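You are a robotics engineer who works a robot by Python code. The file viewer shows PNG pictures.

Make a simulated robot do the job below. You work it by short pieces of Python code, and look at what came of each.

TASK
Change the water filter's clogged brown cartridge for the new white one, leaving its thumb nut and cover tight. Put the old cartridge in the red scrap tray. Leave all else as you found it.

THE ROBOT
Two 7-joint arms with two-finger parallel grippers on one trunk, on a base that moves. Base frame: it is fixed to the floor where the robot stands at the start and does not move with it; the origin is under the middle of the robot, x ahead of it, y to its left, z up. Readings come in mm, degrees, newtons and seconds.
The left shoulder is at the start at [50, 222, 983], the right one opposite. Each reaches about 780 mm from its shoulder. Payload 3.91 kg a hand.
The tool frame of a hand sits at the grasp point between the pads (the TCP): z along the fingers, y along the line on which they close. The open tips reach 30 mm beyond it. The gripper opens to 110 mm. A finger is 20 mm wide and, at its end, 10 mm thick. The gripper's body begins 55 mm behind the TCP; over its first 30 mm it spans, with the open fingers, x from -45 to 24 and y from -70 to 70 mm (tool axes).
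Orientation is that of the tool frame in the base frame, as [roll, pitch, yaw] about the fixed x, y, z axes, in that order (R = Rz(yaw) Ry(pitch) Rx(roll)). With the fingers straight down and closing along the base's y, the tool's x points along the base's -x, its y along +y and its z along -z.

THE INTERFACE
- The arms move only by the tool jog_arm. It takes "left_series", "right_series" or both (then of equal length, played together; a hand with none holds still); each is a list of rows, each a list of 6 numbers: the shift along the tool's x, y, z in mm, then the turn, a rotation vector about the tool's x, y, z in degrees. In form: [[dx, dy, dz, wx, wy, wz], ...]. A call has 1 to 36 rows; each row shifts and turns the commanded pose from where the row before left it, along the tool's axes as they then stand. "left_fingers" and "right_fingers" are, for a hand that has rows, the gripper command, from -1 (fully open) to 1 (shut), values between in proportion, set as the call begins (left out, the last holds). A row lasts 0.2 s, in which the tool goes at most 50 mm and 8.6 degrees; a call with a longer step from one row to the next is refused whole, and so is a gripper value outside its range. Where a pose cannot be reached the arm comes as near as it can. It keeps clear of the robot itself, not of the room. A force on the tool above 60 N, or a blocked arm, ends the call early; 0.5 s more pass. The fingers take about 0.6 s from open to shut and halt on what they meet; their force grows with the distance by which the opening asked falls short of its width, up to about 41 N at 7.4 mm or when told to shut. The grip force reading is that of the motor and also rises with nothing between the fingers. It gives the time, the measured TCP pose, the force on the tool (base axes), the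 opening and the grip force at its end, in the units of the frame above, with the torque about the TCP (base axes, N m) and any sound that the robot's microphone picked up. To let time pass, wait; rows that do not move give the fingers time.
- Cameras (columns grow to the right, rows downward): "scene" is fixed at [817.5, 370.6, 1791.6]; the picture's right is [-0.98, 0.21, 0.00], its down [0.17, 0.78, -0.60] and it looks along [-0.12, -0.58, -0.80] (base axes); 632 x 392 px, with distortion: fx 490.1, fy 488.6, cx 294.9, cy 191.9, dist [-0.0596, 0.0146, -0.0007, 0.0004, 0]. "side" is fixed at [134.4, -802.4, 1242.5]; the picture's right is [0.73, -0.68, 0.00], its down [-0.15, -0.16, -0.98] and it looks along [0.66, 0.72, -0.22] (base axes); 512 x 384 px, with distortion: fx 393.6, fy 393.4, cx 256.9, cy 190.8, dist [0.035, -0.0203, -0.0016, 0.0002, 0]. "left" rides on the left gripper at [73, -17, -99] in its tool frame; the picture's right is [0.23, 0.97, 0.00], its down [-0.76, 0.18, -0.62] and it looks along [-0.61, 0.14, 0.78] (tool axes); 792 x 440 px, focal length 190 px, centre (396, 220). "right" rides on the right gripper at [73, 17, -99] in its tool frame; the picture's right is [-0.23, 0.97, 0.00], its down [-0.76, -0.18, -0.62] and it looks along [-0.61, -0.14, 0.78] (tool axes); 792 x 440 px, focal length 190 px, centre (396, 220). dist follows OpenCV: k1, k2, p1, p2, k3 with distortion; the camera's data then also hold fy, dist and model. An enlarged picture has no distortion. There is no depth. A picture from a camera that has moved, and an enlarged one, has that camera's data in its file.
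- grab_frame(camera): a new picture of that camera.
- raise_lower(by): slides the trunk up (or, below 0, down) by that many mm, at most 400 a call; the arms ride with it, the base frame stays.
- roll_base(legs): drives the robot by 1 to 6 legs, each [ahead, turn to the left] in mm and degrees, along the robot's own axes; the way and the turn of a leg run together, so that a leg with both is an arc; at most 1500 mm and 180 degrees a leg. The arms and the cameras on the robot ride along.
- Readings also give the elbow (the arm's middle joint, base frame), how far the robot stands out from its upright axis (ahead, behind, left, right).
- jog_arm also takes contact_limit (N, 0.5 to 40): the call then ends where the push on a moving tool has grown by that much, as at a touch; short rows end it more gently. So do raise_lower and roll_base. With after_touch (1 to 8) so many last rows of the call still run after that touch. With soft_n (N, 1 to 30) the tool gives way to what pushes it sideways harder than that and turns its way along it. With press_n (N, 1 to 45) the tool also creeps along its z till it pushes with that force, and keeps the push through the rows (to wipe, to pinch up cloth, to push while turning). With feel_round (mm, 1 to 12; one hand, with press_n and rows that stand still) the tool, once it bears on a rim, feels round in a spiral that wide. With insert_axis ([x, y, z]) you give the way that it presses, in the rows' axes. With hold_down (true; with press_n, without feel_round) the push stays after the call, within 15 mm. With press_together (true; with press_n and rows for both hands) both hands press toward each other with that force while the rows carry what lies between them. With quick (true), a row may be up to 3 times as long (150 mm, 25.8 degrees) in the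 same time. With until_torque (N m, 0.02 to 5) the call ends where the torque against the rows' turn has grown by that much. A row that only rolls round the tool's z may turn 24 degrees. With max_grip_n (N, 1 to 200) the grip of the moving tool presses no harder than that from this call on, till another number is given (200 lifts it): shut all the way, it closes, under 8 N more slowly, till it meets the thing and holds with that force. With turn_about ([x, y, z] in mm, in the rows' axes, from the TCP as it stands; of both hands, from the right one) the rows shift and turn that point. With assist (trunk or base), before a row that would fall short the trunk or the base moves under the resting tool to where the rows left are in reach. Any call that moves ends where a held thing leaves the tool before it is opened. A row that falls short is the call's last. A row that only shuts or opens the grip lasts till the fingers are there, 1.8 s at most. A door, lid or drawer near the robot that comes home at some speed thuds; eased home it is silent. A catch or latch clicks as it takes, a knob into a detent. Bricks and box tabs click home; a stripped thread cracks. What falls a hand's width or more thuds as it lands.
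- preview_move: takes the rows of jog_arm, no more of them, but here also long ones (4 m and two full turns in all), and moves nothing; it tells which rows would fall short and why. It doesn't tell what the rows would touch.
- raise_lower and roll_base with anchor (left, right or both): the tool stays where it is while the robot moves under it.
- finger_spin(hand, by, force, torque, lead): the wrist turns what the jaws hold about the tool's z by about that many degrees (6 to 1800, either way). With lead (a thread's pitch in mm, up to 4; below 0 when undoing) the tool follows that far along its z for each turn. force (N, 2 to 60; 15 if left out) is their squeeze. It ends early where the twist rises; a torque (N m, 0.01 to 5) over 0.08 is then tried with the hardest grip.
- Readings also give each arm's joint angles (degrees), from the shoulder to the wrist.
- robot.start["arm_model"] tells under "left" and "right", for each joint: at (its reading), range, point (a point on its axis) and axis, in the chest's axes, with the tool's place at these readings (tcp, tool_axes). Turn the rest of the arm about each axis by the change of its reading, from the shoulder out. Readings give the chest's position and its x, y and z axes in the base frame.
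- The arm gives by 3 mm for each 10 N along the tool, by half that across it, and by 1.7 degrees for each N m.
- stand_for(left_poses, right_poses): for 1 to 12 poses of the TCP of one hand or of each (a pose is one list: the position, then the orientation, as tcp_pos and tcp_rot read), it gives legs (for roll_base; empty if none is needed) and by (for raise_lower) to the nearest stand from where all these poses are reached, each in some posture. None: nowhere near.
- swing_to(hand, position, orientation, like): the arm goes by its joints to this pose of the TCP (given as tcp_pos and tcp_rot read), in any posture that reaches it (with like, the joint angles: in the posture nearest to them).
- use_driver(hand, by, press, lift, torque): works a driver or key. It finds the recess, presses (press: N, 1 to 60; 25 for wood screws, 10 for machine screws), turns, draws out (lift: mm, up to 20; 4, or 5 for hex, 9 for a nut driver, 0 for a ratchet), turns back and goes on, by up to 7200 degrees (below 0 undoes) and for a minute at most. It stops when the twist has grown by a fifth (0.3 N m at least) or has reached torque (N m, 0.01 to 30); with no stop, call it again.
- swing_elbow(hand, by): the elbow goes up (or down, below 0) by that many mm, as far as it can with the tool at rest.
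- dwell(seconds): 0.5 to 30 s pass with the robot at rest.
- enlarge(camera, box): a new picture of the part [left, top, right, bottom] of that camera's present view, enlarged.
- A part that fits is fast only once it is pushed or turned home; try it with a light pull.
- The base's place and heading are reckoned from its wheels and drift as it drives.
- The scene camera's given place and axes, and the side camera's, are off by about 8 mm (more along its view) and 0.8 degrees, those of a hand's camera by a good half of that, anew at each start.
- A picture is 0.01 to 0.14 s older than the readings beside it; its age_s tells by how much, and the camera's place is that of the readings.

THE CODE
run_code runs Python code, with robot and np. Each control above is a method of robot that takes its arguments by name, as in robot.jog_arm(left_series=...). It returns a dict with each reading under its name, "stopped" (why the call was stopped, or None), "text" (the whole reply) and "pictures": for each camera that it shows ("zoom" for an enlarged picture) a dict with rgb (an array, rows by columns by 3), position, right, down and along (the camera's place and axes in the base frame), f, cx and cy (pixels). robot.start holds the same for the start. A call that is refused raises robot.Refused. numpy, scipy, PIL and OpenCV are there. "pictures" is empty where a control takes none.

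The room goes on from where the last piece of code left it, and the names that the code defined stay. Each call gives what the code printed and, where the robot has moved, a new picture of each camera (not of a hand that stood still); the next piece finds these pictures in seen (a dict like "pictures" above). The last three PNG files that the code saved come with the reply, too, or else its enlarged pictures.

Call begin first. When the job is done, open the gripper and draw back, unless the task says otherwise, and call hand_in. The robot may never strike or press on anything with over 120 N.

Request:
begin()

```text
The code runs in /workdir/runs/start0.
time_s: 0.0
left_tcp_pos: [391.6, 99.3, 1164.7]
left_tcp_rot: [-180.0, 0.0, -180.0]
left_wrist_force: [-0.5, 0.3, 1.0]
left_ft_torque: [0.03, -0.03, -0.04]
left_finger_gap: 109.9
left_finger_force: 0.1
left_joint angles: [145.3, 16.3, -104.9, 63.2, -42.3, 115.2, -129.2]
left_elbow: [217.1, 289.6, 1218.8]
right_tcp_pos: [341.4, -213.2, 1185.0]
right_tcp_rot: [179.9, 0.0, 179.8]
right_wrist_force: [0.3, 0.6, 0.3]
right_ft_torque: [0.01, 0.01, -0.01]
right_finger_gap: 109.9
right_finger_force: 0.0
right_joint angles: [165.0, 29.5, -128.1, 74.9, -33.2, 115.2, -143.8]
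right_elbow: [131.8, -354.0, 1237.1]
trunk travel left (down, up): [-225.0, 257.0]
robot x, y, heading: [-0.4, -0.3, -0.2]
stands out: [439.0, 293.0, 358.0, 429.0]
chest position: [0.2, 0.9, 982.1]
chest axes: [[1.0, 0.0, 0.0], [0.0, 1.0, 0.0], [0.0, 0.0, 1.0]]
at 0 s; pictures: scene, right, left, side
```

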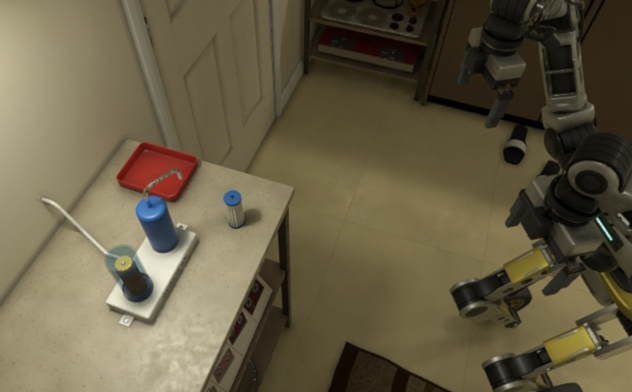

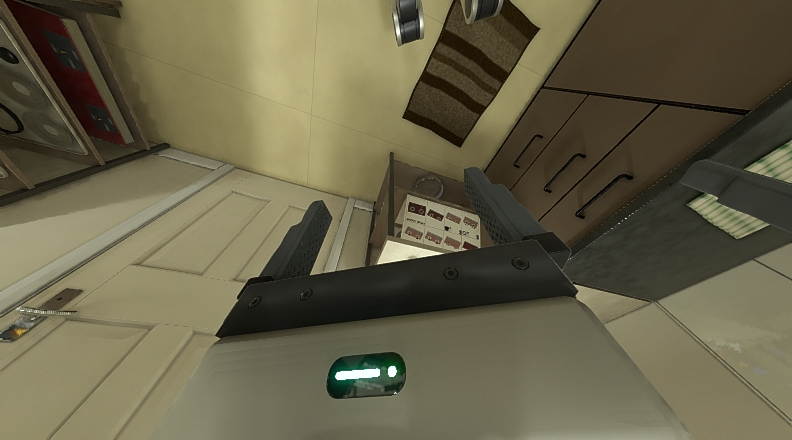

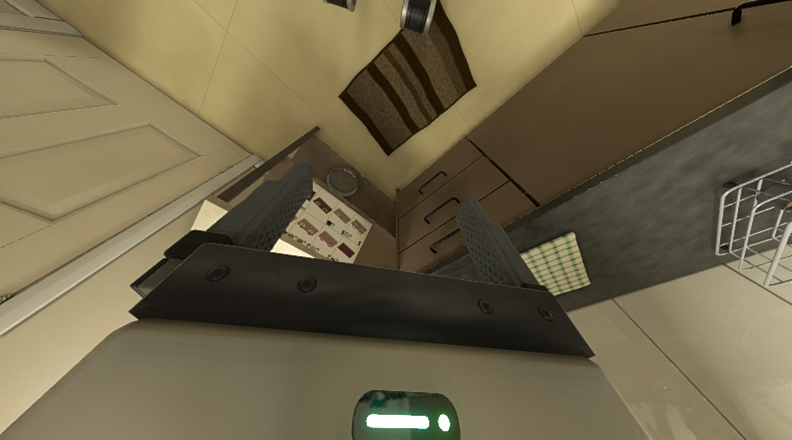

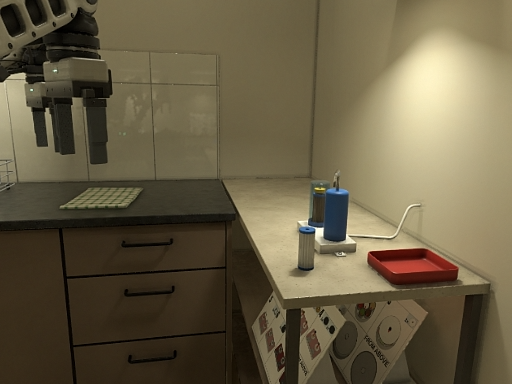

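```python
import json
print(robot.start.keys())
print(json.dumps(robot.start["arm_model"], default=str))
from PIL import Image
def save(p,name):
    Image.fromarray(p['rgb']).save(name)
r=robot.enlarge(camera="scene", box=[80,170,260,335]); print(r['text']); z1=r['pictures']['zoom']
r=robot.enlarge(camera="side", box=[280,160,400,280]); z2=r['pictures']['zoom']
print({k:v for k,v in z1.items() if k!='rgb'}, z1['rgb'].shape)
print({k:v for k,v in z2.items() if k!='rgb'}, z2['rgb'].shape)
```

```text
dict_keys(['stopped', 'text', 'time_s', 'left_tcp_pos', 'left_tcp_rot', 'left_wrist_force', 'left_ft_torque', 'left_finger_gap', 'left_finger_force', 'left_joint angles', 'left_elbow', 'right_tcp_pos', 'right_tcp_rot', 'right_wrist_force', 'right_ft_torque', 'right_finger_gap', 'right_finger_force', 'right_joint angles', 'right_elbow', 'trunk travel left (down, up)', 'robot x, y, heading', 'stands out', 'chest position', 'chest axes', 'pictures', 'arm_model'])
{"left": {"at": [145.31, 16.32, -104.87, 63.16, -42.31, 115.16, -129.25], "range": [[-66.0, 170.0], [-23.0, 147.0], [-147.0, 147.0], [2.0, 144.0], [-164.0, 164.0], [-115.0, 115.0], [-172.0, 172.0]], "point": [[50.0, 157.8, 0.0], [50.0, 222.2, 0.0], [98.8, 247.3, 70.5], [219.9, 287.3, 236.4], [279.1, 236.1, 289.0], [391.3, 98.9, 372.3], [391.3, 98.9, 317.3]], "axis": [[0.0, -1.0, 0.0], [-0.8222, 0.0, 0.5691], [-0.5462, -0.281, -0.7891], [0.7537, 0.2462, -0.6094], [-0.5728, 0.7008, -0.4253], [0.7743, 0.6328, -0.0001], [0.0, 0.0002, 1.0]], "slides": [false, false, false, false, false, false, false], "tcp": [391.3, 98.9, 182.3], "tool_axes": [[-1.0, -0.0002, 0.0], [-0.0002, 1.0, -0.0002], [0.0, -0.0002, -1.0]]}, "right": {"at": [164.96, 29.45, -128.08, 74.89, -33.24, 115.16, -143.77], "range": [[-66.0, 170.0], [-23.0, 147.0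], [-147.0, 147.0], [2.0, 144.0], [-164.0, 164.0], [-115.0, 115.0], [-172.0, 172.0]], "point": [[50.0, -157.8, 0.0], [50.0, -222.2, 0.0], [70.2, -266.1, 75.1], [131.2, -354.9, 254.5], [199.2, -318.7, 308.9], [342.4, -214.2, 392.3], [342.3, -214.2, 337.3]], "axis": [[0.0, -1.0, 0.0], [0.9658, 0.0, -0.2594], [0.2259, -0.4917, 0.841], [-0.6816, 0.537, 0.4971], [0.7308, 0.5336, 0.4256], [-0.5902, 0.8073, 0.0013], [-0.0003, 0.0013, -1.0]], "slides": [false, false, false, false, false, false, false], "tcp": [342.3, -214.0, 202.3], "tool_axes": [[-1.0, 0.001, 0.0004], [0.001, 1.0, 0.0013], [-0.0003, 0.0013, -1.0]]}}
2.31 times; it has an f, cx and cy of its own
{'position': array([ 817.5,  370.6, 1791.6]), 'right': array([-0.9783,  0.2071,  0.    ]), 'down': array([ 0.1661,  0.7847, -0.5971]), 'along': array([-0.1237, -0.5842, -0.8021]), 'f': 1134.3, 'cx': 609.3, 'cy': 51.2, 'age_s': 0.032} (389, 632, 3)
{'position': array([ 134.4, -802.4, 1242.5]), 'right': array([ 0.7328, -0.6804,  0.    ]), 'down': array([-0.1479, -0.1592, -0.9761]), 'along': array([ 0.6642,  0.7153, -0.2173]), 'f': 1259.5, 'cx': -9.0, 'cy': 98.5, 'age_s': 0.021} (384, 512, 3)
at 0 s; pictures: 002_zoom.png, 003_zoom.png
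```

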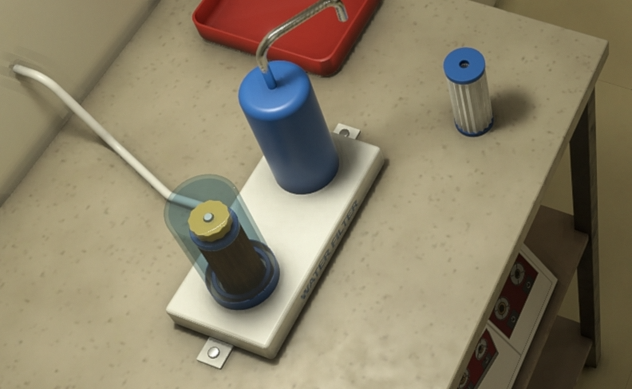

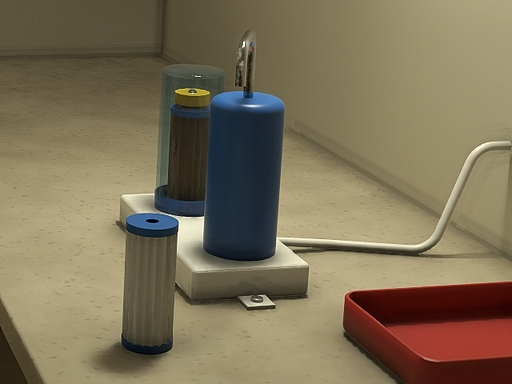

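```python
import cv2
from scipy.spatial.transform import Rotation as Rot
def ray(p,u,v):
    if 'dist' in p and p.get('dist') is not None:
        K=np.array([[p['f'],0,p['cx']],[0,p.get('fy',p['f']),p['cy']],[0,0,1]])
        x,y=cv2.undistortPoints(np.array([[[u,v]]],float),K,np.array(p['dist'],float))[0,0]
    else:
        x=(u-p['cx'])/p['f']; y=(v-p['cy'])/p['f']
    d=np.array(p['right'])*x+np.array(p['down'])*y+np.array(p['along'])
    return np.array(p['position'],float), d/np.linalg.norm(d)
def tri(*obs):
    A=np.zeros((3,3));b=np.zeros(3);rs=[]
    for p,u,v in obs:
        o,d=ray(p,u,v);M=np.eye(3)-np.outer(d,d);A+=M;b+=M@o;rs.append((o,M))
    x=np.linalg.solve(A,b)
    return x.round(1),[round(float(np.linalg.norm(M@(x-o))),1) for o,M in rs]
def onz(p,u,v,z):
    o,d=ray(p,u,v);return (o+d*(z-o[2])/d[2]).round(1)
def proj(p,X):
    d=np.array(X,float)-np.array(p['position']);z=d@np.array(p['along'])
    return np.array([p['cx']+p['f']*(d@np.array(p['right']))/z,p['cy']+p['f']*(d@np.array(p['down']))/z]).round(1)
print('new top',tri((z1,464,64),(z2,152,221)))
print('nut top',tri((z1,208,217),(z2,193,91)))
print('tab screw',tri((z1,345,132),(z2,257,298)))
print('spout foot',tri((z1,271,86),(z2,248,97)))
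S=robot.start['pictures']['scene']; D=robot.start['pictures']['side']
print({k:v for k,v in S.items() if k!='rgb'})
print('table corner',tri((S,294,188),(D,283,299)))
print('table corner2',tri((S,127,140),(D,489,283)))
r=robot.enlarge(camera="scene", box=[95,235,175,315]); z3=r['pictures']['zoom']
r=robot.enlarge(camera="side", box=[295,170,359,240]); z4=r['pictures']['zoom']
```

```text
new top (array([ 817.8, -244.6,  959. ]), [4.8, 4.8])
nut top (array([1034. , -108.2, 1001.8]), [3.5, 3.5])
tab screw (array([ 940.6, -254. ,  869.7]), [5.1, 5.1])
spout foot (array([ 977.3, -209.1, 1021.5]), [3.9, 3.9])
{'position': array([ 817.5,  370.6, 1791.6]), 'right': array([-0.9783,  0.2071,  0.    ]), 'down': array([ 0.1661,  0.7847, -0.5971]), 'along': array([-0.1237, -0.5842, -0.8021]), 'f': 490.1, 'cx': 294.9, 'cy': 191.9, 'fy': 488.6, 'dist': array([-0.0596,  0.0146, -0.0007,  0.0004,  0.    ]), 'model': 'radial', 'age_s': 0.032}
table corner (array([ 669. , -312.7,  862.2]), [6.8, 6.8])
table corner2 (array([1062.8, -559.2,  857. ]), [5.2, 5.2])
at 0 s; pictures: 004_zoom.png, 005_zoom.png
```

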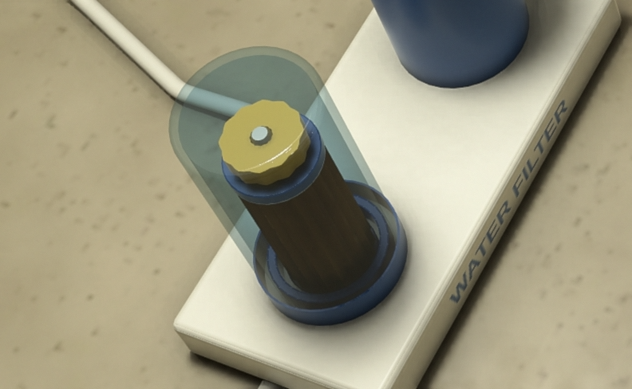

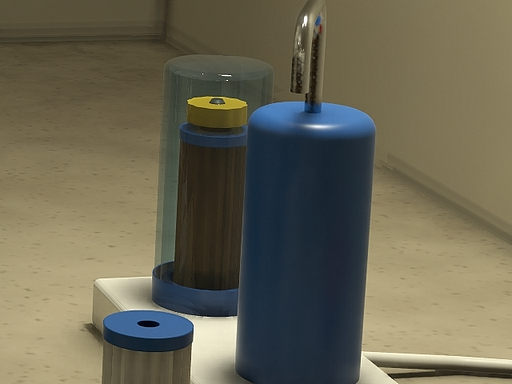

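```python
for n,(u,v) in dict(c1=(294,188),c2=(127,140),front=(202,390),back=(0,305),tray1=(142,143),tray2=(199,159),tray3=(177,201),tray4=(117,181)).items():
    print(n,onz(S,u,v,860))
for n,(u,v) in dict(c1=(283,299),c2=(489,283),f=(236,215),far=(222,180),far2=(312,178)).items():
    print('side',n,onz(D,u,v,860))
for n,(u,v) in dict(cA=(0,222),cB=(236,214),bk=(0,182),bk2=(221,180)).items():
    print('counter',n,onz(D,u,v,860),onz(D,u,v,900))
for n,(u,v) in dict(leg=(288,325),rug=(346,342),rug2=(447,390),door=(250,165),door2=(303,72),sh=(420,102),cab=(540,128),shoe=(515,150),w1=(470,300),w2=(500,372)).items():
    print('floor',n,onz(S,u,v,0))
L=robot.start['pictures']['left'];Rr=robot.start['pictures']['right']
for n,(u,v) in dict(a=(398,192),b=(470,137),c=(584,35),r1=(339,96),r2=(389,155),r3=(477,86),leg=(318,128)).items():
    print('Lfloor',n,onz(L,u,v,0))
for n,(u,v) in dict(a=(481,172),b=(543,88),c=(600,2),r1=(402,117),r2=(461,147),r3=(540,32),leg=(391,153)).items():
    print('Rfloor',n,onz(Rr,u,v,0))
for n,(u,v) in dict(a=(424,272),b=(540,207),c=(790,72)).items():
    print('Lcounter',n,onz(L,u,v,860))
```

```text
c1 [ 673.5 -319.7  860. ]
c2 [1065.2 -562.8  860. ]
front [935.2 102.2 860. ]
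back [1329.8 -148.1  860. ]
tray1 [1026.9 -543.7  860. ]
tray2 [ 887.2 -458.3  860. ]
tray3 [ 950. -339.  860.]
tray4 [1089.9 -429.7  860. ]
side c1 [ 664.  -308.7  860. ]
side c2 [1044.7 -560.4  860. ]
side f [984.2 220.4 860. ]
side far [1345.6  763.5  860. ]
side far2 [1724.4  486.3  860. ]
counter cA [367.1 680.8 860. ] [342.8 525.7 900. ]
counter cB [992.4 230.2 860. ] [902.7 122.2 900. ]
counter bk [ 512.7 1453.7  860. ] [ 473.1 1217.7  900. ]
counter bk2 [1341.8  766.9  860. ] [1215.6  602.8  900. ]
floor leg [ 698.1 -320.2    0. ]
floor rug [ 499.9 -210.     0. ]
floor rug2 [196.1  36.1   0. ]
floor door [  717. -1135.     0.]
floor door2 [  323.1 -1745.9     0. ]
floor sh [ -232.6 -1380.8     0. ]
floor cab [ -773.8 -1074.4     0. ]
floor shoe [-573.3 -961.9   -0. ]
floor w1 [ -24.3 -268.8    0. ]
floor w2 [-17.   19.2   0. ]
Lfloor a [1032.9  265.1    0. ]
Lfloor b [542.2 615.9   0. ]
Lfloor c [ -8.5 933.5  -0. ]
Lfloor r1 [ 508.4 -200.8    0. ]
Lfloor r2 [770.4 140.2   0. ]
Lfloor r3 [291.  530.6   0. ]
Lfloor leg [ 705.9 -319.2    0. ]
Rfloor a [976.  272.4   0. ]
Rfloor b [538.2 587.9   0. ]
Rfloor c [250.  762.1   0. ]
Rfloor r1 [ 499.2 -208.3    0. ]
Rfloor r2 [762.5 135.4   0. ]
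Rfloor r3 [292.9 519.6   0. ]
Rfloor leg [ 694.4 -326.     0. ]
Lcounter a [838.2 304.1 860. ]
Lcounter b [506.8 509.7 860. ]
Lcounter c [172.  730.2 860. ]
at 0 s; pictures: none, as the robot has not moved
```

```python
th=np.radians(-32); U=np.array([np.cos(th),np.sin(th),0]); V=np.array([-np.sin(th),np.cos(th),0]); Z=np.array([0,0,1.])
def W(u,v,z): return u*U+v*V+z*Z
def UV(p): p=np.array(p,float); return np.array([p@U,p@V,p[2]]).round(1)
def pose(p,yaw): return list(map(float,p))+[180.,0.,float(180+yaw)]
lp=[pose(W(934,456,1000),-32),pose(W(934,456,1170),-32),pose(W(840,570,980),-32)]
rp=[pose(W(934,456,970),-32),pose(W(934,456,1130),-32),pose(W(823,226,945),-32),pose(W(1040,150,950),-32)]
print(robot.stand_for(left_poses=lp,right_poses=rp)['text'])
print(robot.stand_for(left_poses=lp)['text'])
print(robot.stand_for(right_poses=rp)['text'])
r=robot.enlarge(camera="scene", box=[420,200,632,392])
r=robot.enlarge(camera="side", box=[330,170,470,290])
r=robot.enlarge(camera="side", box=[220,260,440,384])
```

```text
legs: None
by: None
legs: [[0.0, -9.5], [456.2, 0.0], [0.0, -50.5]]
by: 100.0
legs: [[0.0, 8.1], [530.3, 0.0], [0.0, 6.9]]
by: 100.0
at 0 s; pictures: scene, side, 009_zoom.png, 010_zoom.png, 011_zoom.png
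```

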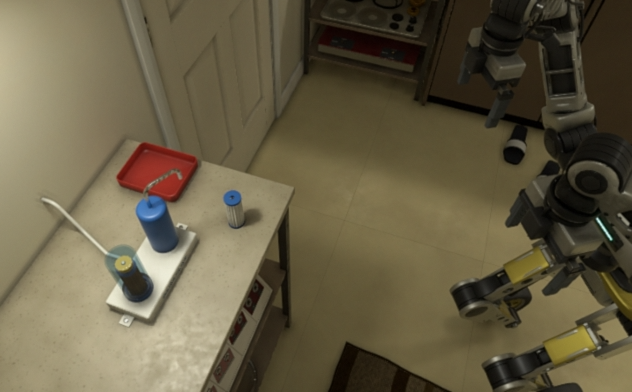

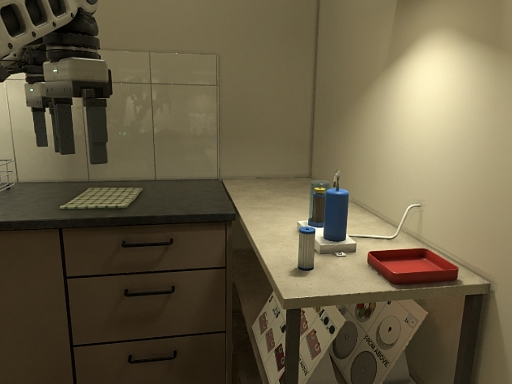

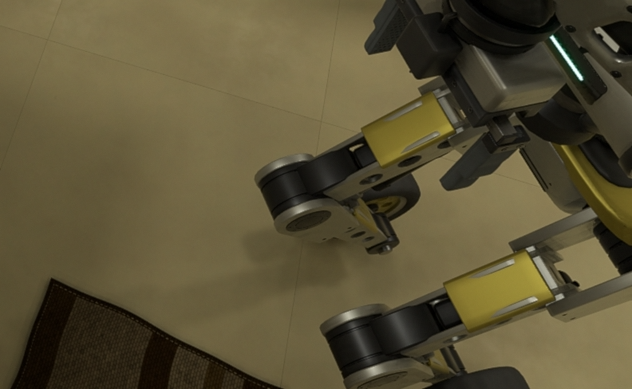

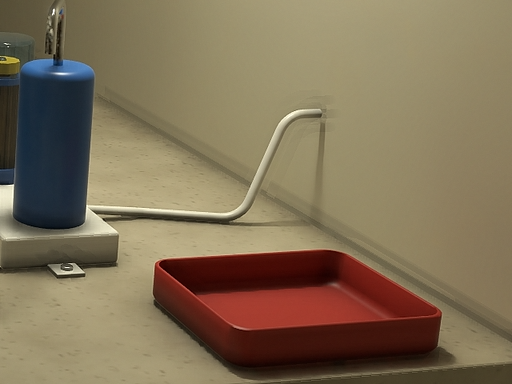

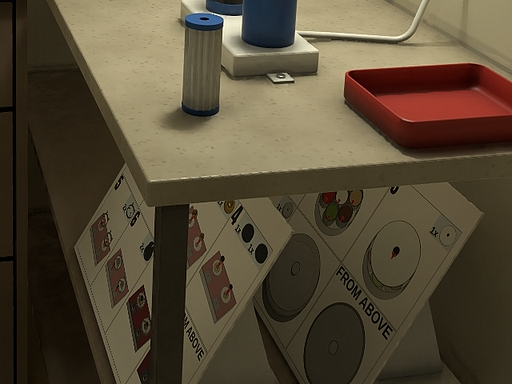

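```python
from scipy.optimize import least_squares
AM=robot.start['arm_model']
def fk(hand,q):
    m=AM[hand]; R=np.eye(3); t=np.zeros(3); pts=[]
    for i in range(7):
        a=np.array(m['axis'][i]);a=a/np.linalg.norm(a);p=np.array(m['point'][i])
        pts.append(R@p+t)
        Ri=Rot.from_rotvec(a*np.radians(q[i]-m['at'][i])).as_matrix()
        t=R@(p-Ri@p)+t; R=R@Ri
    return R@np.array(m['tcp'])+t, R@np.array(m['tool_axes']).T, pts
def ik(hand,p,R,q0=None,margin=3):
    m=AM[hand]; rg=np.array(m['range']); lo=rg[:,0]+margin; hi=rg[:,1]-margin
    q0=np.clip(np.array(m['at'] if q0 is None else q0,float),lo+.01,hi-.01)
    def f(q):
        pp,RR,_=fk(hand,q)
        return np.r_[pp-p,300*Rot.from_matrix(RR@R.T).as_rotvec(),0.003*(q-q0)]
    s=least_squares(f,q0,bounds=(lo,hi),max_nfev=60)
    return s.x.round(0),round(float(np.linalg.norm(s.fun[:6])),1)
def Rdown(yaw): return Rot.from_euler('xyz',[180,0,180+yaw],degrees=True).as_matrix()
for h in ('left','right'):
    P=np.array(AM[h]['point']); print(np.linalg.norm(P[3]-P[1]),np.linalg.norm(P[5]-P[3]))
for (u0,v0,hd) in [(420,290,0),(450,290,0)]:
  for cz in (1080,1160,1230):
    print('stand',u0,v0,'chest',cz)
    for h,pts in (('left',[(934,456,1000),(934,456,1170),(840,570,980),(840,570,870)]),('right',[(934,456,970),(934,456,1130),(823,226,945),(1020,150,950)])):
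        for p in pts:
            print('  ',h,p,*ik(h,np.array(p)-[u0,v0,cz],Rdown(0)))
```

```text
298.31020766980134 288.68898489551
298.28338874298714 288.77460068364735
stand 420 290 chest 1080
   left (934, 456, 1000) [ 117.   29. -112.   78.  -66.   88. -136.] 0.0
   left (934, 456, 1170) [ 131.   17. -113.   52.  -54.  107. -149.] 0.0
   left (840, 570, 980) [ 129.   57. -122.  106.  -70.   86. -137.] 0.0
   left (840, 570, 870) [ 116.   57. -127.  108.  -81.   72. -134.] 0.0
   right (934, 456, 970) [ 100.  -20.  -90.   37.  -82.   91. -122.] 37.4
   right (934, 456, 1130) [ 118.  -20.  -90.   31.  -68.  101. -126.] 65.9
   right (823, 226, 945) [ 135.   13. -134.  104.  -48.   58. -119.] 0.0
   right (1020, 150, 950) [ 111.    7. -135.   43.  -44.   80. -156.] 0.0
stand 420 290 chest 1160
   left (934, 456, 1000) [ 109.   31. -113.   82.  -72.   79. -134.] 0.0
   left (934, 456, 1170) [ 124.   25. -110.   68.  -60.   98. -141.] 0.0
   left (840, 570, 980) [ 117.   58. -122.  109.  -79.   77. -135.] 0.0
   left (840, 570, 870) [ 101.   56. -124.  105.  -90.   65. -132.] 0.0
   right (934, 456, 970) [  90.  -20.  -90.   38.  -90.   87. -122.] 34.0
   right (934, 456, 1130) [ 109.  -20.  -90.   35.  -74.   96. -124.] 47.9
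   right (823, 226, 945) [ 124.   12. -136.  105.  -59.   50. -112.] 0.0
   right (1020, 150, 950) [ 104.    7. -137.   45.  -46.   72. -155.] 0.0
stand 420 290 chest 1230
   left (934, 456, 1000) [ 100.   30. -114.   82.  -78.   73. -132.] 0.0
   left (934, 456, 1170) [ 118.   29. -111.   76.  -65.   90. -137.] 0.0
   left (840, 570, 980) [ 111.   55. -129.  107.  -84.   66. -133.] 0.0
   left (840, 570, 870) [  90.   52. -123.   99.  -96.   57. -131.] 0.0
   right (934, 456, 970) [  81.  -20.  -90.   38.  -98.   82. -122.] 36.6
   right (934, 456, 1130) [ 101.  -20.  -90.   37.  -81.   92. -122.] 38.3
   right (823, 226, 945) [ 113.   10. -137.  102.  -71.   46. -106.] 0.0
   right (1020, 150, 950) [  95.    5. -138.   40.  -47.   66. -156.] 0.0
stand 450 290 chest 1080
   left (934, 456, 1000) [ 120.   33. -113.   87.  -65.   86. -132.] 0.0
   left (934, 456, 1170) [ 134.   23. -112.   63.  -53.  106. -142.] 0.0
   left (840, 570, 980) [ 132.   61. -123.  113.  -71.   87. -134.] 0.0
   left (840, 570, 870) [ 119.   61. -129.  116.  -83.   72. -131.] 0.0
   right (934, 456, 970) [ 101.  -20.  -90.   42.  -81.   93. -118.] 23.3
   right (934, 456, 1130) [ 119.  -20.  -90.   34.  -66.  102. -123.] 51.0
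   right (823, 226, 945) [ 138.   14. -133.  111.  -48.   55. -115.] 0.0
   right (1020, 150, 950) [ 117.   12. -135.   59.  -46.   75. -150.] 0.0
stand 450 290 chest 1160
   left (934, 456, 1000) [ 112.   34. -116.   91.  -72.   77. -129.] 0.0
   left (934, 456, 1170) [ 127.   30. -110.   78.  -59.   97. -136.] 0.0
   left (840, 570, 980) [ 123.   61. -128.  116.  -80.   76. -132.] 0.0
   left (840, 570, 870) [ 105.   59. -129.  112.  -93.   63. -128.] 0.0
   right (934, 456, 970) [  90.  -20.  -90.   43.  -90.   88. -117.] 20.0
   right (934, 456, 1130) [ 110.  -20.  -90.   39.  -73.   97. -120.] 33.4
   right (823, 226, 945) [ 126.   12. -136.  112.  -62.   48. -106.] 0.0
   right (1020, 150, 950) [ 109.   11. -137.   60.  -49.   66. -149.] 0.0
stand 450 290 chest 1230
   left (934, 456, 1000) [ 103.   34. -116.   91.  -79.   72. -127.] 0.0
   left (934, 456, 1170) [ 121.   33. -112.   86.  -64.   89. -132.] 0.0
   left (840, 570, 980) [ 111.   61. -128.  115.  -89.   68. -130.] 0.0
   left (840, 570, 870) [  96.   54. -132.  106.  -98.   53. -126.] 0.0
   right (934, 456, 970) [  81.  -20.  -90.   42.  -98.   83. -118.] 22.6
   right (934, 456, 1130) [ 102.  -20.  -90.   41.  -80.   93. -118.] 24.2
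   right (823, 226, 945) [ 114.   11. -137.  109.  -76.   45.  -98.] 0.0
   right (1020, 150, 950) [ 101.   10. -138.   57.  -52.   61. -148.] 0.0
at 0 s; pictures: none, as the robot has not moved
```

```python
r=robot.raise_lower(by=150); print(r['text'])
r=robot.roll_base(legs=[[0,22],[330,0],[0,-42],[120,0]]); print(r['text'])
```

```text
time_s: 2.4
left_tcp_pos: [391.9, 98.9, 1314.7]
left_tcp_rot: [-180.0, 0.0, -180.0]
left_wrist_force: [-0.2, -0.1, 0.1]
left_ft_torque: [-0.03, 0.02, 0.04]
left_finger_gap: 109.9
left_finger_force: 0.1
left_joint angles: [145.3, 16.3, -105.0, 63.2, -42.2, 115.1, -129.3]
left_elbow: [219.4, 287.7, 1370.3]
right_tcp_pos: [341.7, -213.9, 1333.3]
right_tcp_rot: [179.9, 0.0, 179.8]
right_wrist_force: [-0.5, 1.0, 0.8]
right_ft_torque: [0.03, 0.02, -0.04]
right_finger_gap: 109.9
right_finger_force: 0.1
right_joint angles: [164.9, 29.5, -127.9, 74.9, -33.3, 115.2, -143.6]
right_elbow: [128.8, -354.0, 1386.6]
trunk travel left (down, up): [-375.0, 107.0]
robot x, y, heading: [-0.4, -0.3, -0.2]
stands out: [439.0, 293.0, 358.0, 430.0]
chest position: [-0.9, 0.1, 1132.7]
chest axes: [[1.0, 0.0, -0.0001], [0.0, 1.0, 0.0], [0.0001, 0.0, 1.0]]
time_s: 8.8
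left_tcp_pos: [821.0, 46.8, 1314.9]
left_tcp_rot: [-180.0, 0.0, 160.9]
left_wrist_force: [0.3, -0.2, 0.6]
left_ft_torque: [0.01, 0.0, -0.02]
left_finger_gap: 109.9
left_finger_force: 0.0
left_joint angles: [145.3, 16.2, -104.8, 62.9, -42.4, 115.3, -129.4]
left_elbow: [719.6, 279.6, 1367.4]
right_tcp_pos: [671.7, -232.1, 1335.2]
right_tcp_rot: [179.9, 0.0, 160.7]
right_wrist_force: [-0.6, 0.7, 0.4]
right_ft_torque: [0.01, 0.02, 0.03]
right_finger_gap: 109.9
right_finger_force: 0.0
right_joint angles: [164.8, 29.5, -127.7, 74.7, -33.4, 115.4, -143.6]
right_elbow: [427.7, -295.1, 1385.0]
trunk travel left (down, up): [-374.0, 108.0]
robot x, y, heading: [419.6, 83.2, -18.9]
stands out: [440.0, 293.0, 358.0, 430.0]
chest position: [419.6, 83.0, 1133.3]
chest axes: [[0.9444, -0.3289, -0.0004], [0.3289, 0.9444, 0.0], [0.0004, -0.0001, 1.0]]
at 9 s; pictures: scene, right, left, side
```

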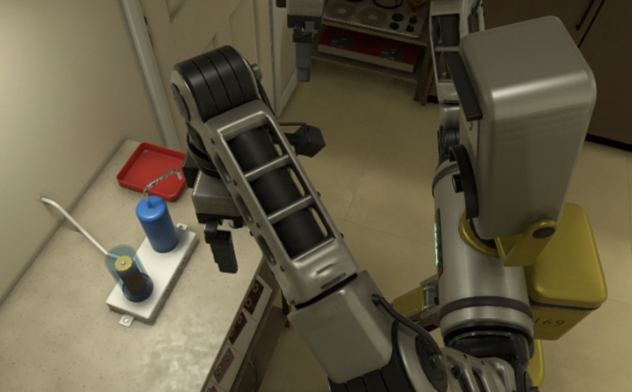

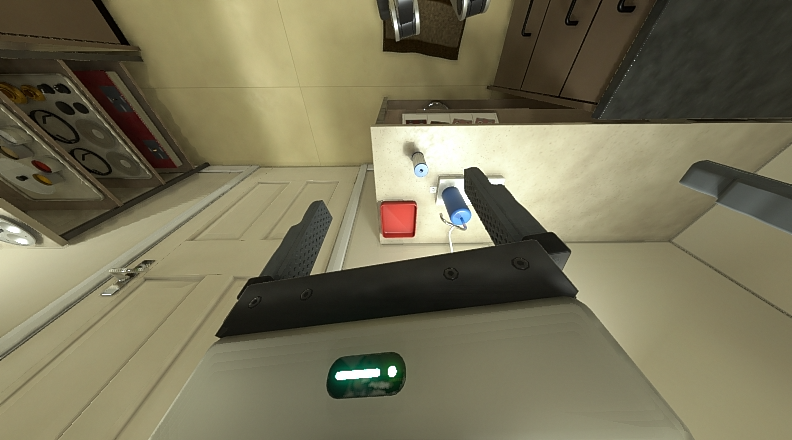

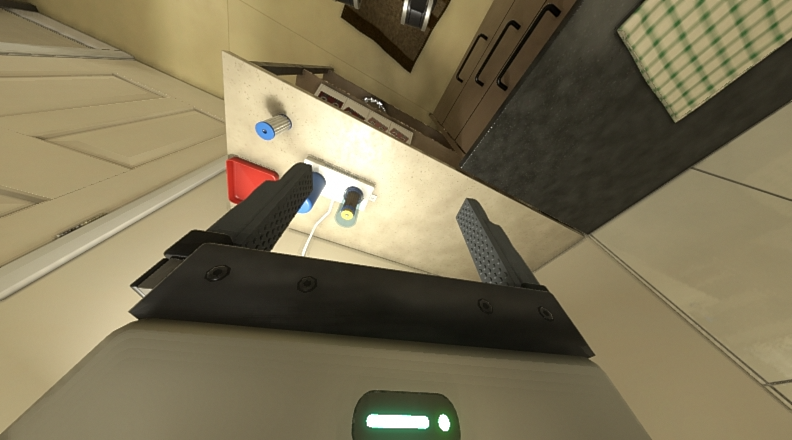

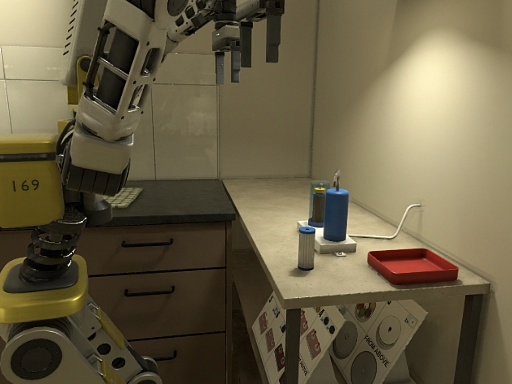

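```python
L=seen['left'];Rr=seen['right'];D=seen['side']
k=tri((L,413,27),(Rr,470,18));print('left knee front',k,UV(k[0]))
for z in (400,450,500): print(z,UV(onz(Rr,405,37,z)),UV(onz(Rr,470,18,z)),UV(onz(L,413,28,z)))
for n,a,b in [('new',(265,130),(421,170)),('corner',(223,51),(371,126))]:
    k=tri((L,*a),(Rr,*b));print(n,k,UV(k[0]))
print('counter/table junction',UV(onz(L,461,168,860)),UV(onz(Rr,594,122,860)))
```

```text
left knee front (array([628.6, 134. , 367. ]), [1.6, 1.6]) [462.1 446.7 367. ]
400 [518.9 193.8 400. ] [468.4 437.9 400. ] [467.4 447.9 400. ]
450 [523.7 192.1 450. ] [475.7 424.4 450. ] [474.  447.6 450. ]
500 [528.5 190.4 500. ] [483.  410.9 500. ] [480.8 447.3 500. ]
new (array([ 822.4, -250.1,  954.5]), [0.4, 0.4]) [830.  223.7 954.5]
corner (array([ 675.7, -318.8,  859. ]), [0.6, 0.6]) [742.   87.7 859. ]
counter/table junction [731.6 726.4 860. ] [734.5 700.6 860. ]
at 9 s; pictures: none, as the robot has not moved
```

```python
r=robot.roll_base(legs=[[135,0]],contact_limit=15); print(r['text'])
ST={}
def upd(r):
    for k,v in r.items():
        if k not in('pictures','text'): ST[k]=v
    return r
upd(r)
def cur(h):
    return np.array(ST[h+'_tcp_pos'],float), Rot.from_euler('xyz',ST[h+'_tcp_rot'],degrees=True).as_matrix()
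def rows_to(p0,R0,p1,R1,step=30,astep=7):
    rv=Rot.from_matrix(R0.T@R1).as_rotvec()
    n=int(max(1,np.ceil(np.linalg.norm(p1-p0)/step),np.ceil(np.degrees(np.linalg.norm(rv))/astep)))
    rows=[];R=R0.copy()
    for i in range(n):
        d=R.T@((p1-p0)/n); rows.append([float(x) for x in np.r_[d,np.degrees(rv)/n]])
        R=R@Rot.from_rotvec(rv/n).as_matrix()
    return rows
def brief(r,h):
    print(h,'pos',r[h+'_tcp_pos'],'rot',r[h+'_tcp_rot'],'F',r[h+'_wrist_force'],'T',r[h+'_ft_torque'],'gap',r[h+'_finger_gap'],'gf',r[h+'_finger_force'],'stopped',r['stopped'])
    extra=[l for l in r['text'].split('\n') if not l.startswith(('left_','right_','time_s','trunk travel','robot x','stands out','chest '))]
    if extra: print('   ',extra)
def jog(h,rows,fingers=None,quiet=False,**kw):
    a={h+'_series':rows}
    if fingers is not None: a[h+'_fingers']=fingers
    r=upd(robot.jog_arm(**a,**kw))
    if not quiet: brief(r,h)
    return r
def goto(h,p,R=None,step=30,astep=7,fingers=None,quiet=False,**kw):
    p0,R0=cur(h); R=R0 if R is None else R
    rows=rows_to(p0,R0,np.array(p,float),R,step,astep)
    for i in range(0,len(rows),36):
        r=jog(h,rows[i:i+36],fingers,quiet,**kw)
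        if r['stopped']: break
    return r
def prev(h,p,R=None):
    p0,R0=cur(h); R=R0 if R is None else R
    print(robot.preview_move(**{h+'_series':rows_to(p0,R0,np.array(p,float),R,45,8)})['text'])
def gapcmd(g): return float(np.clip(1-2*g/110,-1,1))
prev('left',[1000,-95,1120],Rdown(-20))
```

```text
time_s: 11.9
left_tcp_pos: [947.6, 1.3, 1314.8]
left_tcp_rot: [-180.0, 0.0, 160.7]
left_wrist_force: [1.0, -0.1, -0.8]
left_ft_torque: [0.04, 0.0, -0.02]
left_finger_gap: 109.9
left_finger_force: 0.0
left_joint angles: [145.3, 16.2, -104.8, 62.9, -42.4, 115.3, -129.4]
left_elbow: [845.1, 235.6, 1368.1]
right_tcp_pos: [797.3, -276.7, 1335.8]
right_tcp_rot: [179.9, -0.1, 160.6]
right_wrist_force: [-0.1, 0.5, 0.6]
right_ft_torque: [0.04, -0.02, 0.01]
right_finger_gap: 109.9
right_finger_force: 0.1
right_joint angles: [164.8, 29.5, -127.7, 74.7, -33.4, 115.4, -143.6]
right_elbow: [551.1, -340.7, 1384.8]
trunk travel left (down, up): [-374.0, 108.0]
robot x, y, heading: [544.7, 37.2, -19.2]
stands out: [440.0, 293.0, 358.0, 430.0]
chest position: [545.6, 38.5, 1131.0]
chest axes: [[0.9436, -0.3312, -0.0006], [0.3312, 0.9436, 0.0], [0.0006, -0.0002, 1.0]]
every row is in reach
at 12 s; pictures: scene, right, left, side
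```

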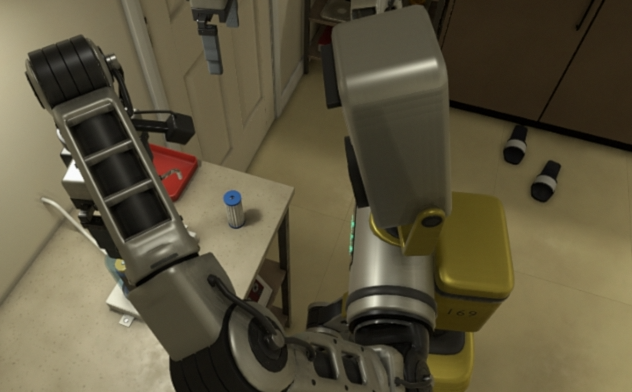

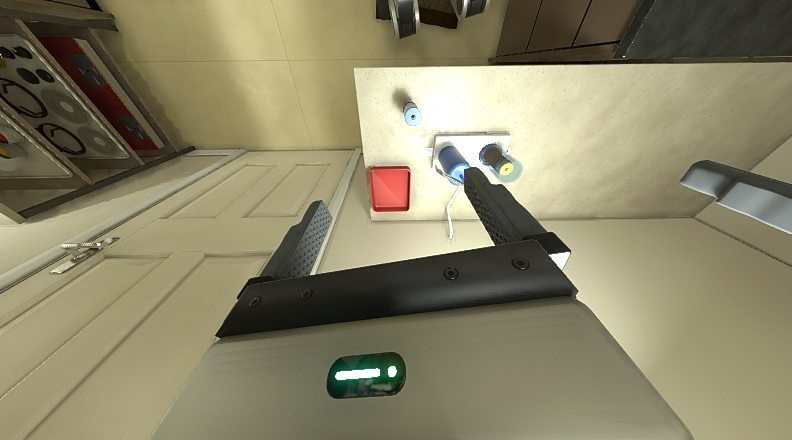

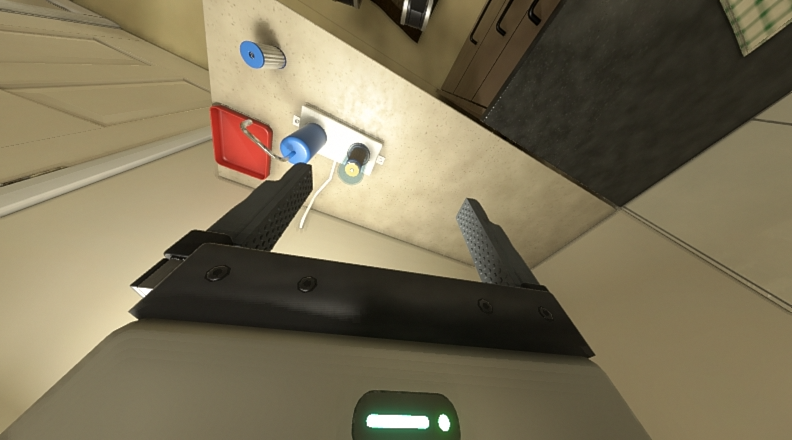

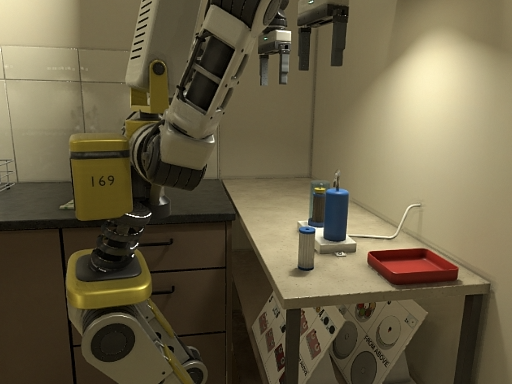

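```python
L=seen['left'];Rr=seen['right']
print('nut',tri((L,352.5,170.5),(Rr,506,169)))
print('new',tri((L,251.5,55),(Rr,413,117)))
print('spout top',tri((z1,310,8),(z2,249,32)), 'tip',tri((z1,343,20),(z2,238,85)))
r=goto('left',[1010,-100,1130],Rdown(-20))
A1=r['pictures']['left']
e=robot.enlarge(camera='left',box=[300,60,500,220]); E1=e['pictures']['zoom']
```

```text
nut (array([1044.9, -112. ,  990.7]), [3.1, 3.1])
new (array([ 824.5, -248.6,  961. ]), [0.1, 0.1])
spout top (array([ 933.1, -236.2, 1082.5]), [1.5, 1.5]) tip (array([ 911.3, -246. , 1046.6]), [3.7, 3.7])
left pos [1007.4, -101.6, 1131.3] rot [179.9, -0.3, 160.2] F [0.1, 0.1, -0.1] T [-0.02, -0.03, 0.0] gap 109.9 gf 0.2 stopped None
    ["left joints allow a turn about the tool's z of: [50.0, -320.0]"]
Traceback (most recent call last):
  File "code9", line 7, in <module>
    A1=r['pictures']['left']
       ~~~~~~~~~~~~~^^^^^^^^
KeyError: 'left'
at 14 s; pictures: scene, left, side
```

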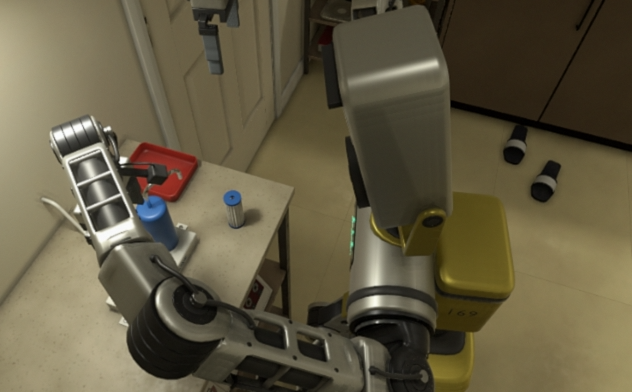

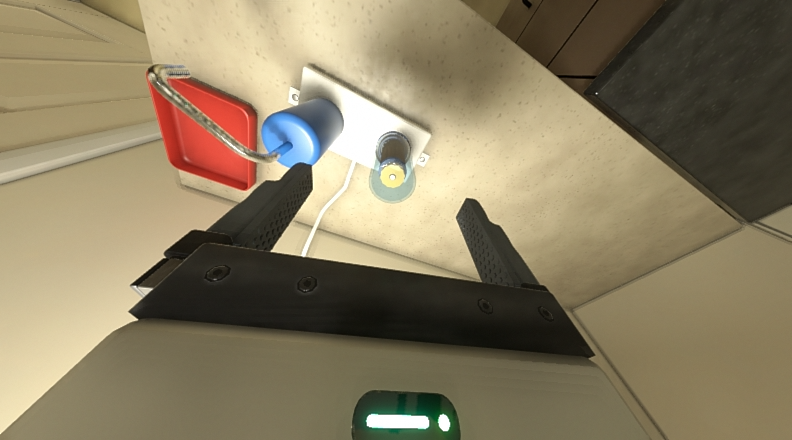

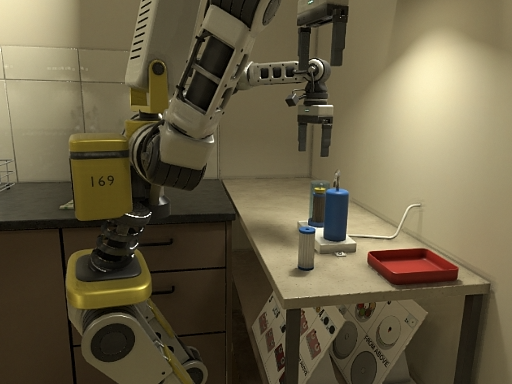

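```python
def zoom(cam,box,name=None):
    p=robot.enlarge(camera=cam,box=[int(b) for b in box])['pictures']['zoom']
    if name: save(p,name)
    return p
def fine(h,p,R=None,tol=0.6,n=3,**kw):
    for i in range(n):
        r=goto(h,p,R,quiet=True,**kw)
        if r['stopped'] or np.linalg.norm(cur(h)[0]-p)<tol: break
    brief(r,h); return r
E1=zoom('left',[326,120,458,220],'a.png')
fine('left',np.array([1041,-112,1085.]),Rdown(-20))
E2=zoom('left',[326,130,458,230],'b.png')
print(E1['rgb'].shape,E1['f'])
E2s=zoom('side',[280,120,380,260],'c.png')
```

```text
left pos [1041.7, -113.3, 1084.4] rot [-179.6, 0.0, 160.3] F [-0.6, 0.0, -0.1] T [0.01, -0.01, 0.06] gap 109.9 gf 0.1 stopped None
    ["left joints allow a turn about the tool's z of: [40.0, -320.0]"]
(440, 792, 3) 834.9
at 16 s; pictures: scene, left, side, a.png, b.png, c.png
```

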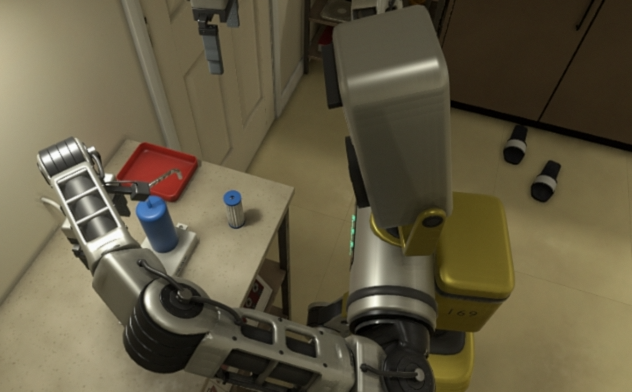

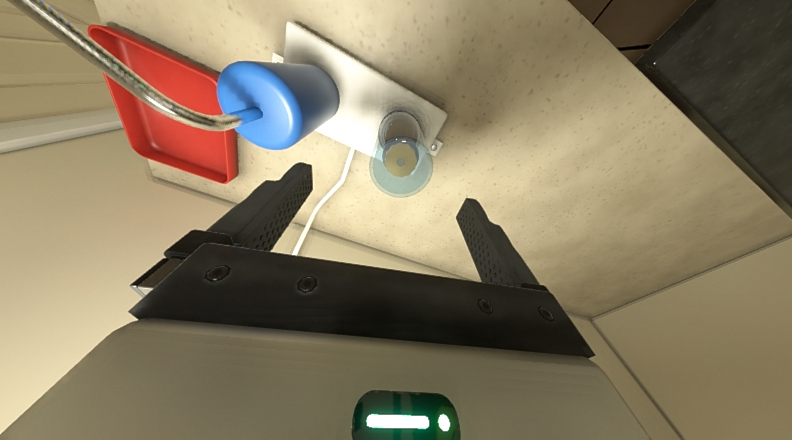

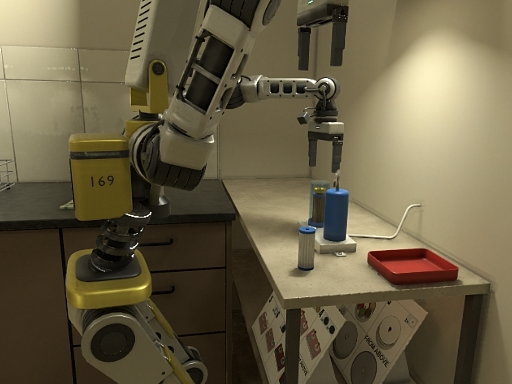

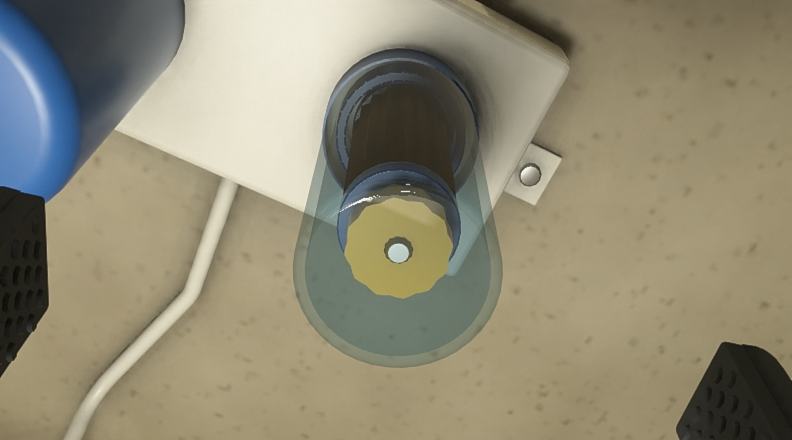

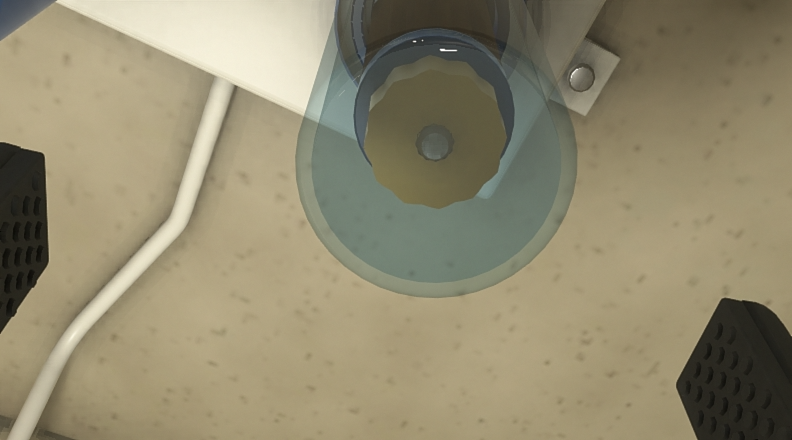

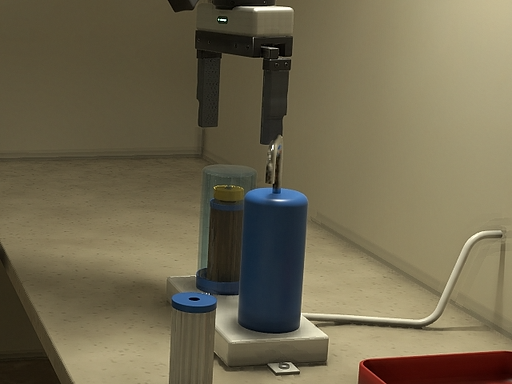

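```python
P0=(cur('left'))
V0=zoom('left',[340,110,460,210])
views=[(V0,P0)]
for k in range(3):
    r=jog('left',[[0,0,0,0,0,-15]]*6+[[0]*6])
    views.append((zoom('left',[340,110,460,210]),cur('left')))
ims=[v[0]['rgb'][:,176:616] for v in views]
Image.fromarray(np.vstack([np.hstack(ims[:2]),np.hstack(ims[2:])])).save('a.png')
print(ST['left_joint angles'])
```

```text
left pos [1044.5, -112.7, 1085.3] rot [-179.8, -0.2, -109.6] F [-0.3, 0.0, 0.2] T [0.01, 0.0, -0.04] gap 109.9 gf 0.0 stopped None
    ["left joints allow a turn about the tool's z of: [130.0, -230.0]"]
left pos [1044.8, -110.6, 1086.4] rot [179.6, -0.3, -19.6] F [0.4, 0.4, -0.2] T [0.01, 0.02, 0.01] gap 109.9 gf 0.1 stopped None
    ["left joints allow a turn about the tool's z of: [220.0, -140.0]"]
left pos [1045.1, -112.1, 1085.2] rot [179.6, 0.2, 70.2] F [0.5, -0.8, 0.1] T [0.01, -0.02, -0.02] gap 109.9 gf 0.0 stopped None
    ["left joints allow a turn about the tool's z of: [310.0, -50.0]"]
[125.4, 0.4, -127.7, 58.5, -40.9, 82.7, 132.2]
at 21 s; pictures: scene, left, side, a.png
```

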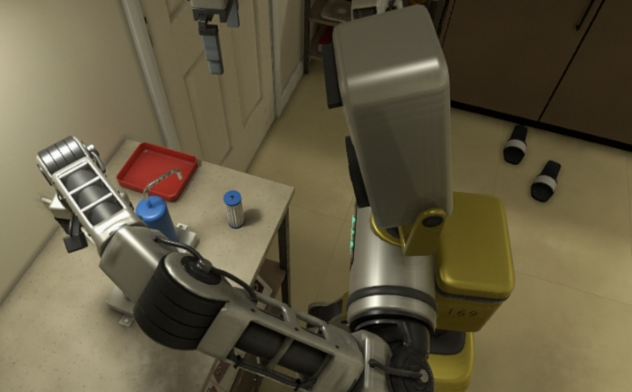

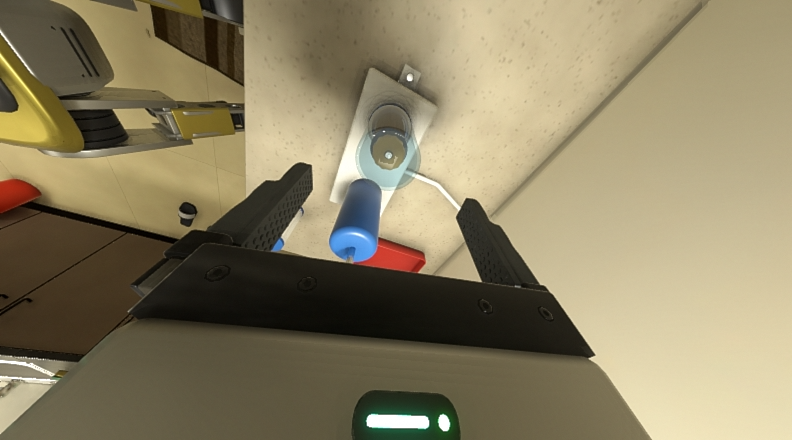

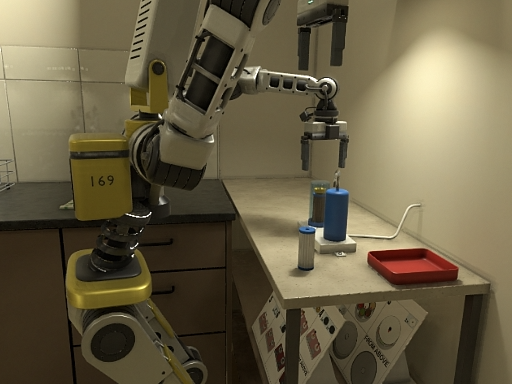

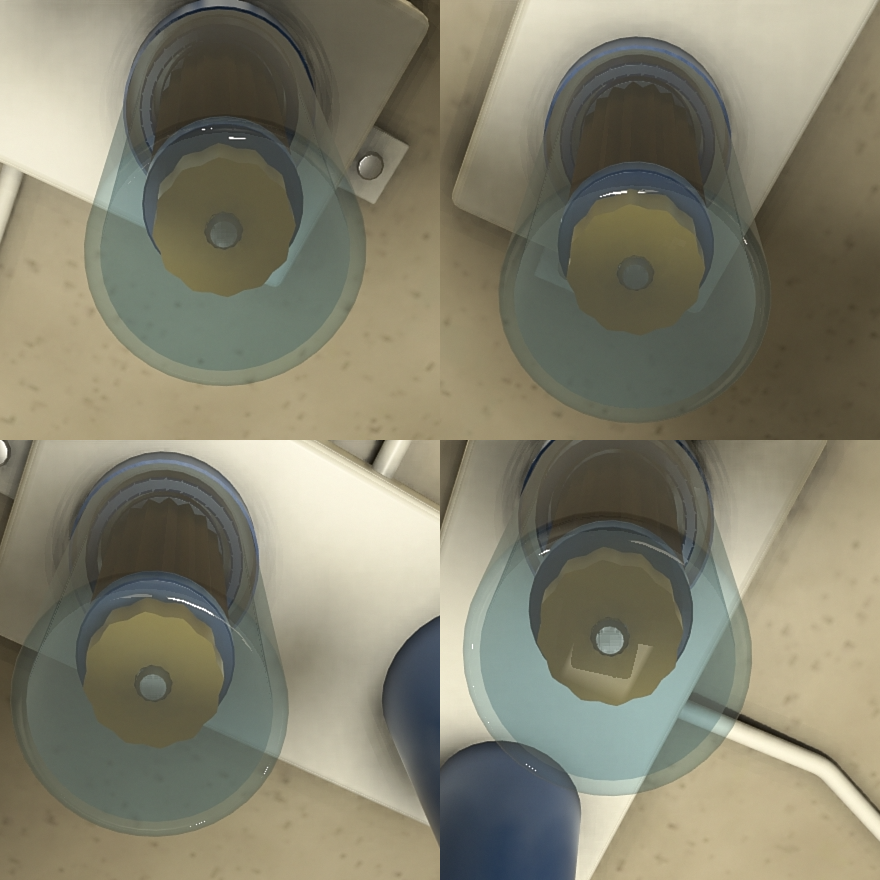

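```python
px=[(223.5+176,231),(195.5+176,273),(153+176,247),(170+176,200)]
obs=[(v[0],*p) for v,p in zip(views,px)]
print(tri(*obs))
print(tri(obs[0],obs[2]),tri(obs[1],obs[3]))
print(tri((E1,398.5,253),(E2,434,144)))
for v in views:
    p,R=v[1]; print(R.T@(v[0]['position']-p), R.T@v[0]['along'], v[0]['f'])
    
for o in obs: print(onz(*o,1000))
print('tab screw',tri((E1,530,174),(E2,581.5,77),(views[0][0],370+176,166),(seen['left'],410,77)))
```

```text
(array([1042.2, -105.2, 1000.7]), [4.4, 4.3, 5.0, 4.1])
(array([1042.2, -105. , 1002.5]), [4.7, 4.7]) (array([1042.2, -105.5,  998.9]), [4.1, 4.1])
(array([1044.5, -110.3,  994.5]), [0.4, 0.4])
[  71.22305277  -16.85638655 -100.48476992] [-0.60717377  0.14033226  0.78203936] 834.9
[ 74.75648795 -16.43760187 -98.28287111] [-0.60683885  0.14045931  0.78240098] 834.9
[ 71.31923321 -15.71018331 -98.94001776] [-0.60702435  0.1403437   0.78213119] 834.9
[  71.9270067   -17.87753738 -100.97895506] [-0.60648336  0.14276677  0.78223754] 834.9
[1042.3 -109.6 1000. ]
[1046.2 -106.7 1000. ]
[1041.8 -100.1 1000. ]
[1038.2 -104.4 1000. ]
tab screw (array([1074.5,  -55.2,  866.8]), [2.2, 1.9, 2.2, 5.8])
at 21 s; pictures: none, as the robot has not moved
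```

```python
AX=np.array([1042.2,-105.2])
p,R=cur('left')
r=goto('left',[AX[0],AX[1],1085],Rdown(250))
views2=[(zoom('left',[340,110,460,210]),cur('left'))]
for k in range(3):
    r=jog('left',[[0,0,0,0,0,15]]*6+[[0]*6])
    views2.append((zoom('left',[340,110,460,210]),cur('left')))
ims=[v[0]['rgb'][:,176:616] for v in views2]
Image.fromarray(np.vstack([np.hstack(ims[:2]),np.hstack(ims[2:])])).save('a.png')
print(ST['left_joint angles'])
```

```text
left pos [1040.9, -105.5, 1085.6] rot [180.0, 0.3, 69.7] F [-0.1, -0.2, -0.6] T [0.01, 0.01, 0.0] gap 109.9 gf 0.1 stopped None
    ["left joints allow a turn about the tool's z of: [310.0, -50.0]"]
left pos [1042.2, -105.2, 1086.0] rot [-179.9, 0.3, -20.1] F [-0.1, -0.2, 0.1] T [-0.03, -0.02, 0.02] gap 109.9 gf 0.0 stopped None
    ["left joints allow a turn about the tool's z of: [220.0, -140.0]"]
left pos [1041.4, -106.5, 1086.2] rot [179.9, 0.0, -110.2] F [-0.7, -0.9, 0.3] T [-0.01, 0.0, 0.01] gap 109.9 gf 0.2 stopped None
    ["left joints allow a turn about the tool's z of: [130.0, -230.0]"]
left pos [1042.0, -104.6, 1084.2] rot [179.9, 0.1, 160.0] F [0.4, -0.9, 0.0] T [-0.05, -0.02, 0.0] gap 109.9 gf 0.1 stopped None
    ["left joints allow a turn about the tool's z of: [40.0, -320.0]"]
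[109.9, 8.2, -95.2, 60.9, -71.6, 97.5, -127.8]
at 26 s; pictures: scene, left, side, a.png
```

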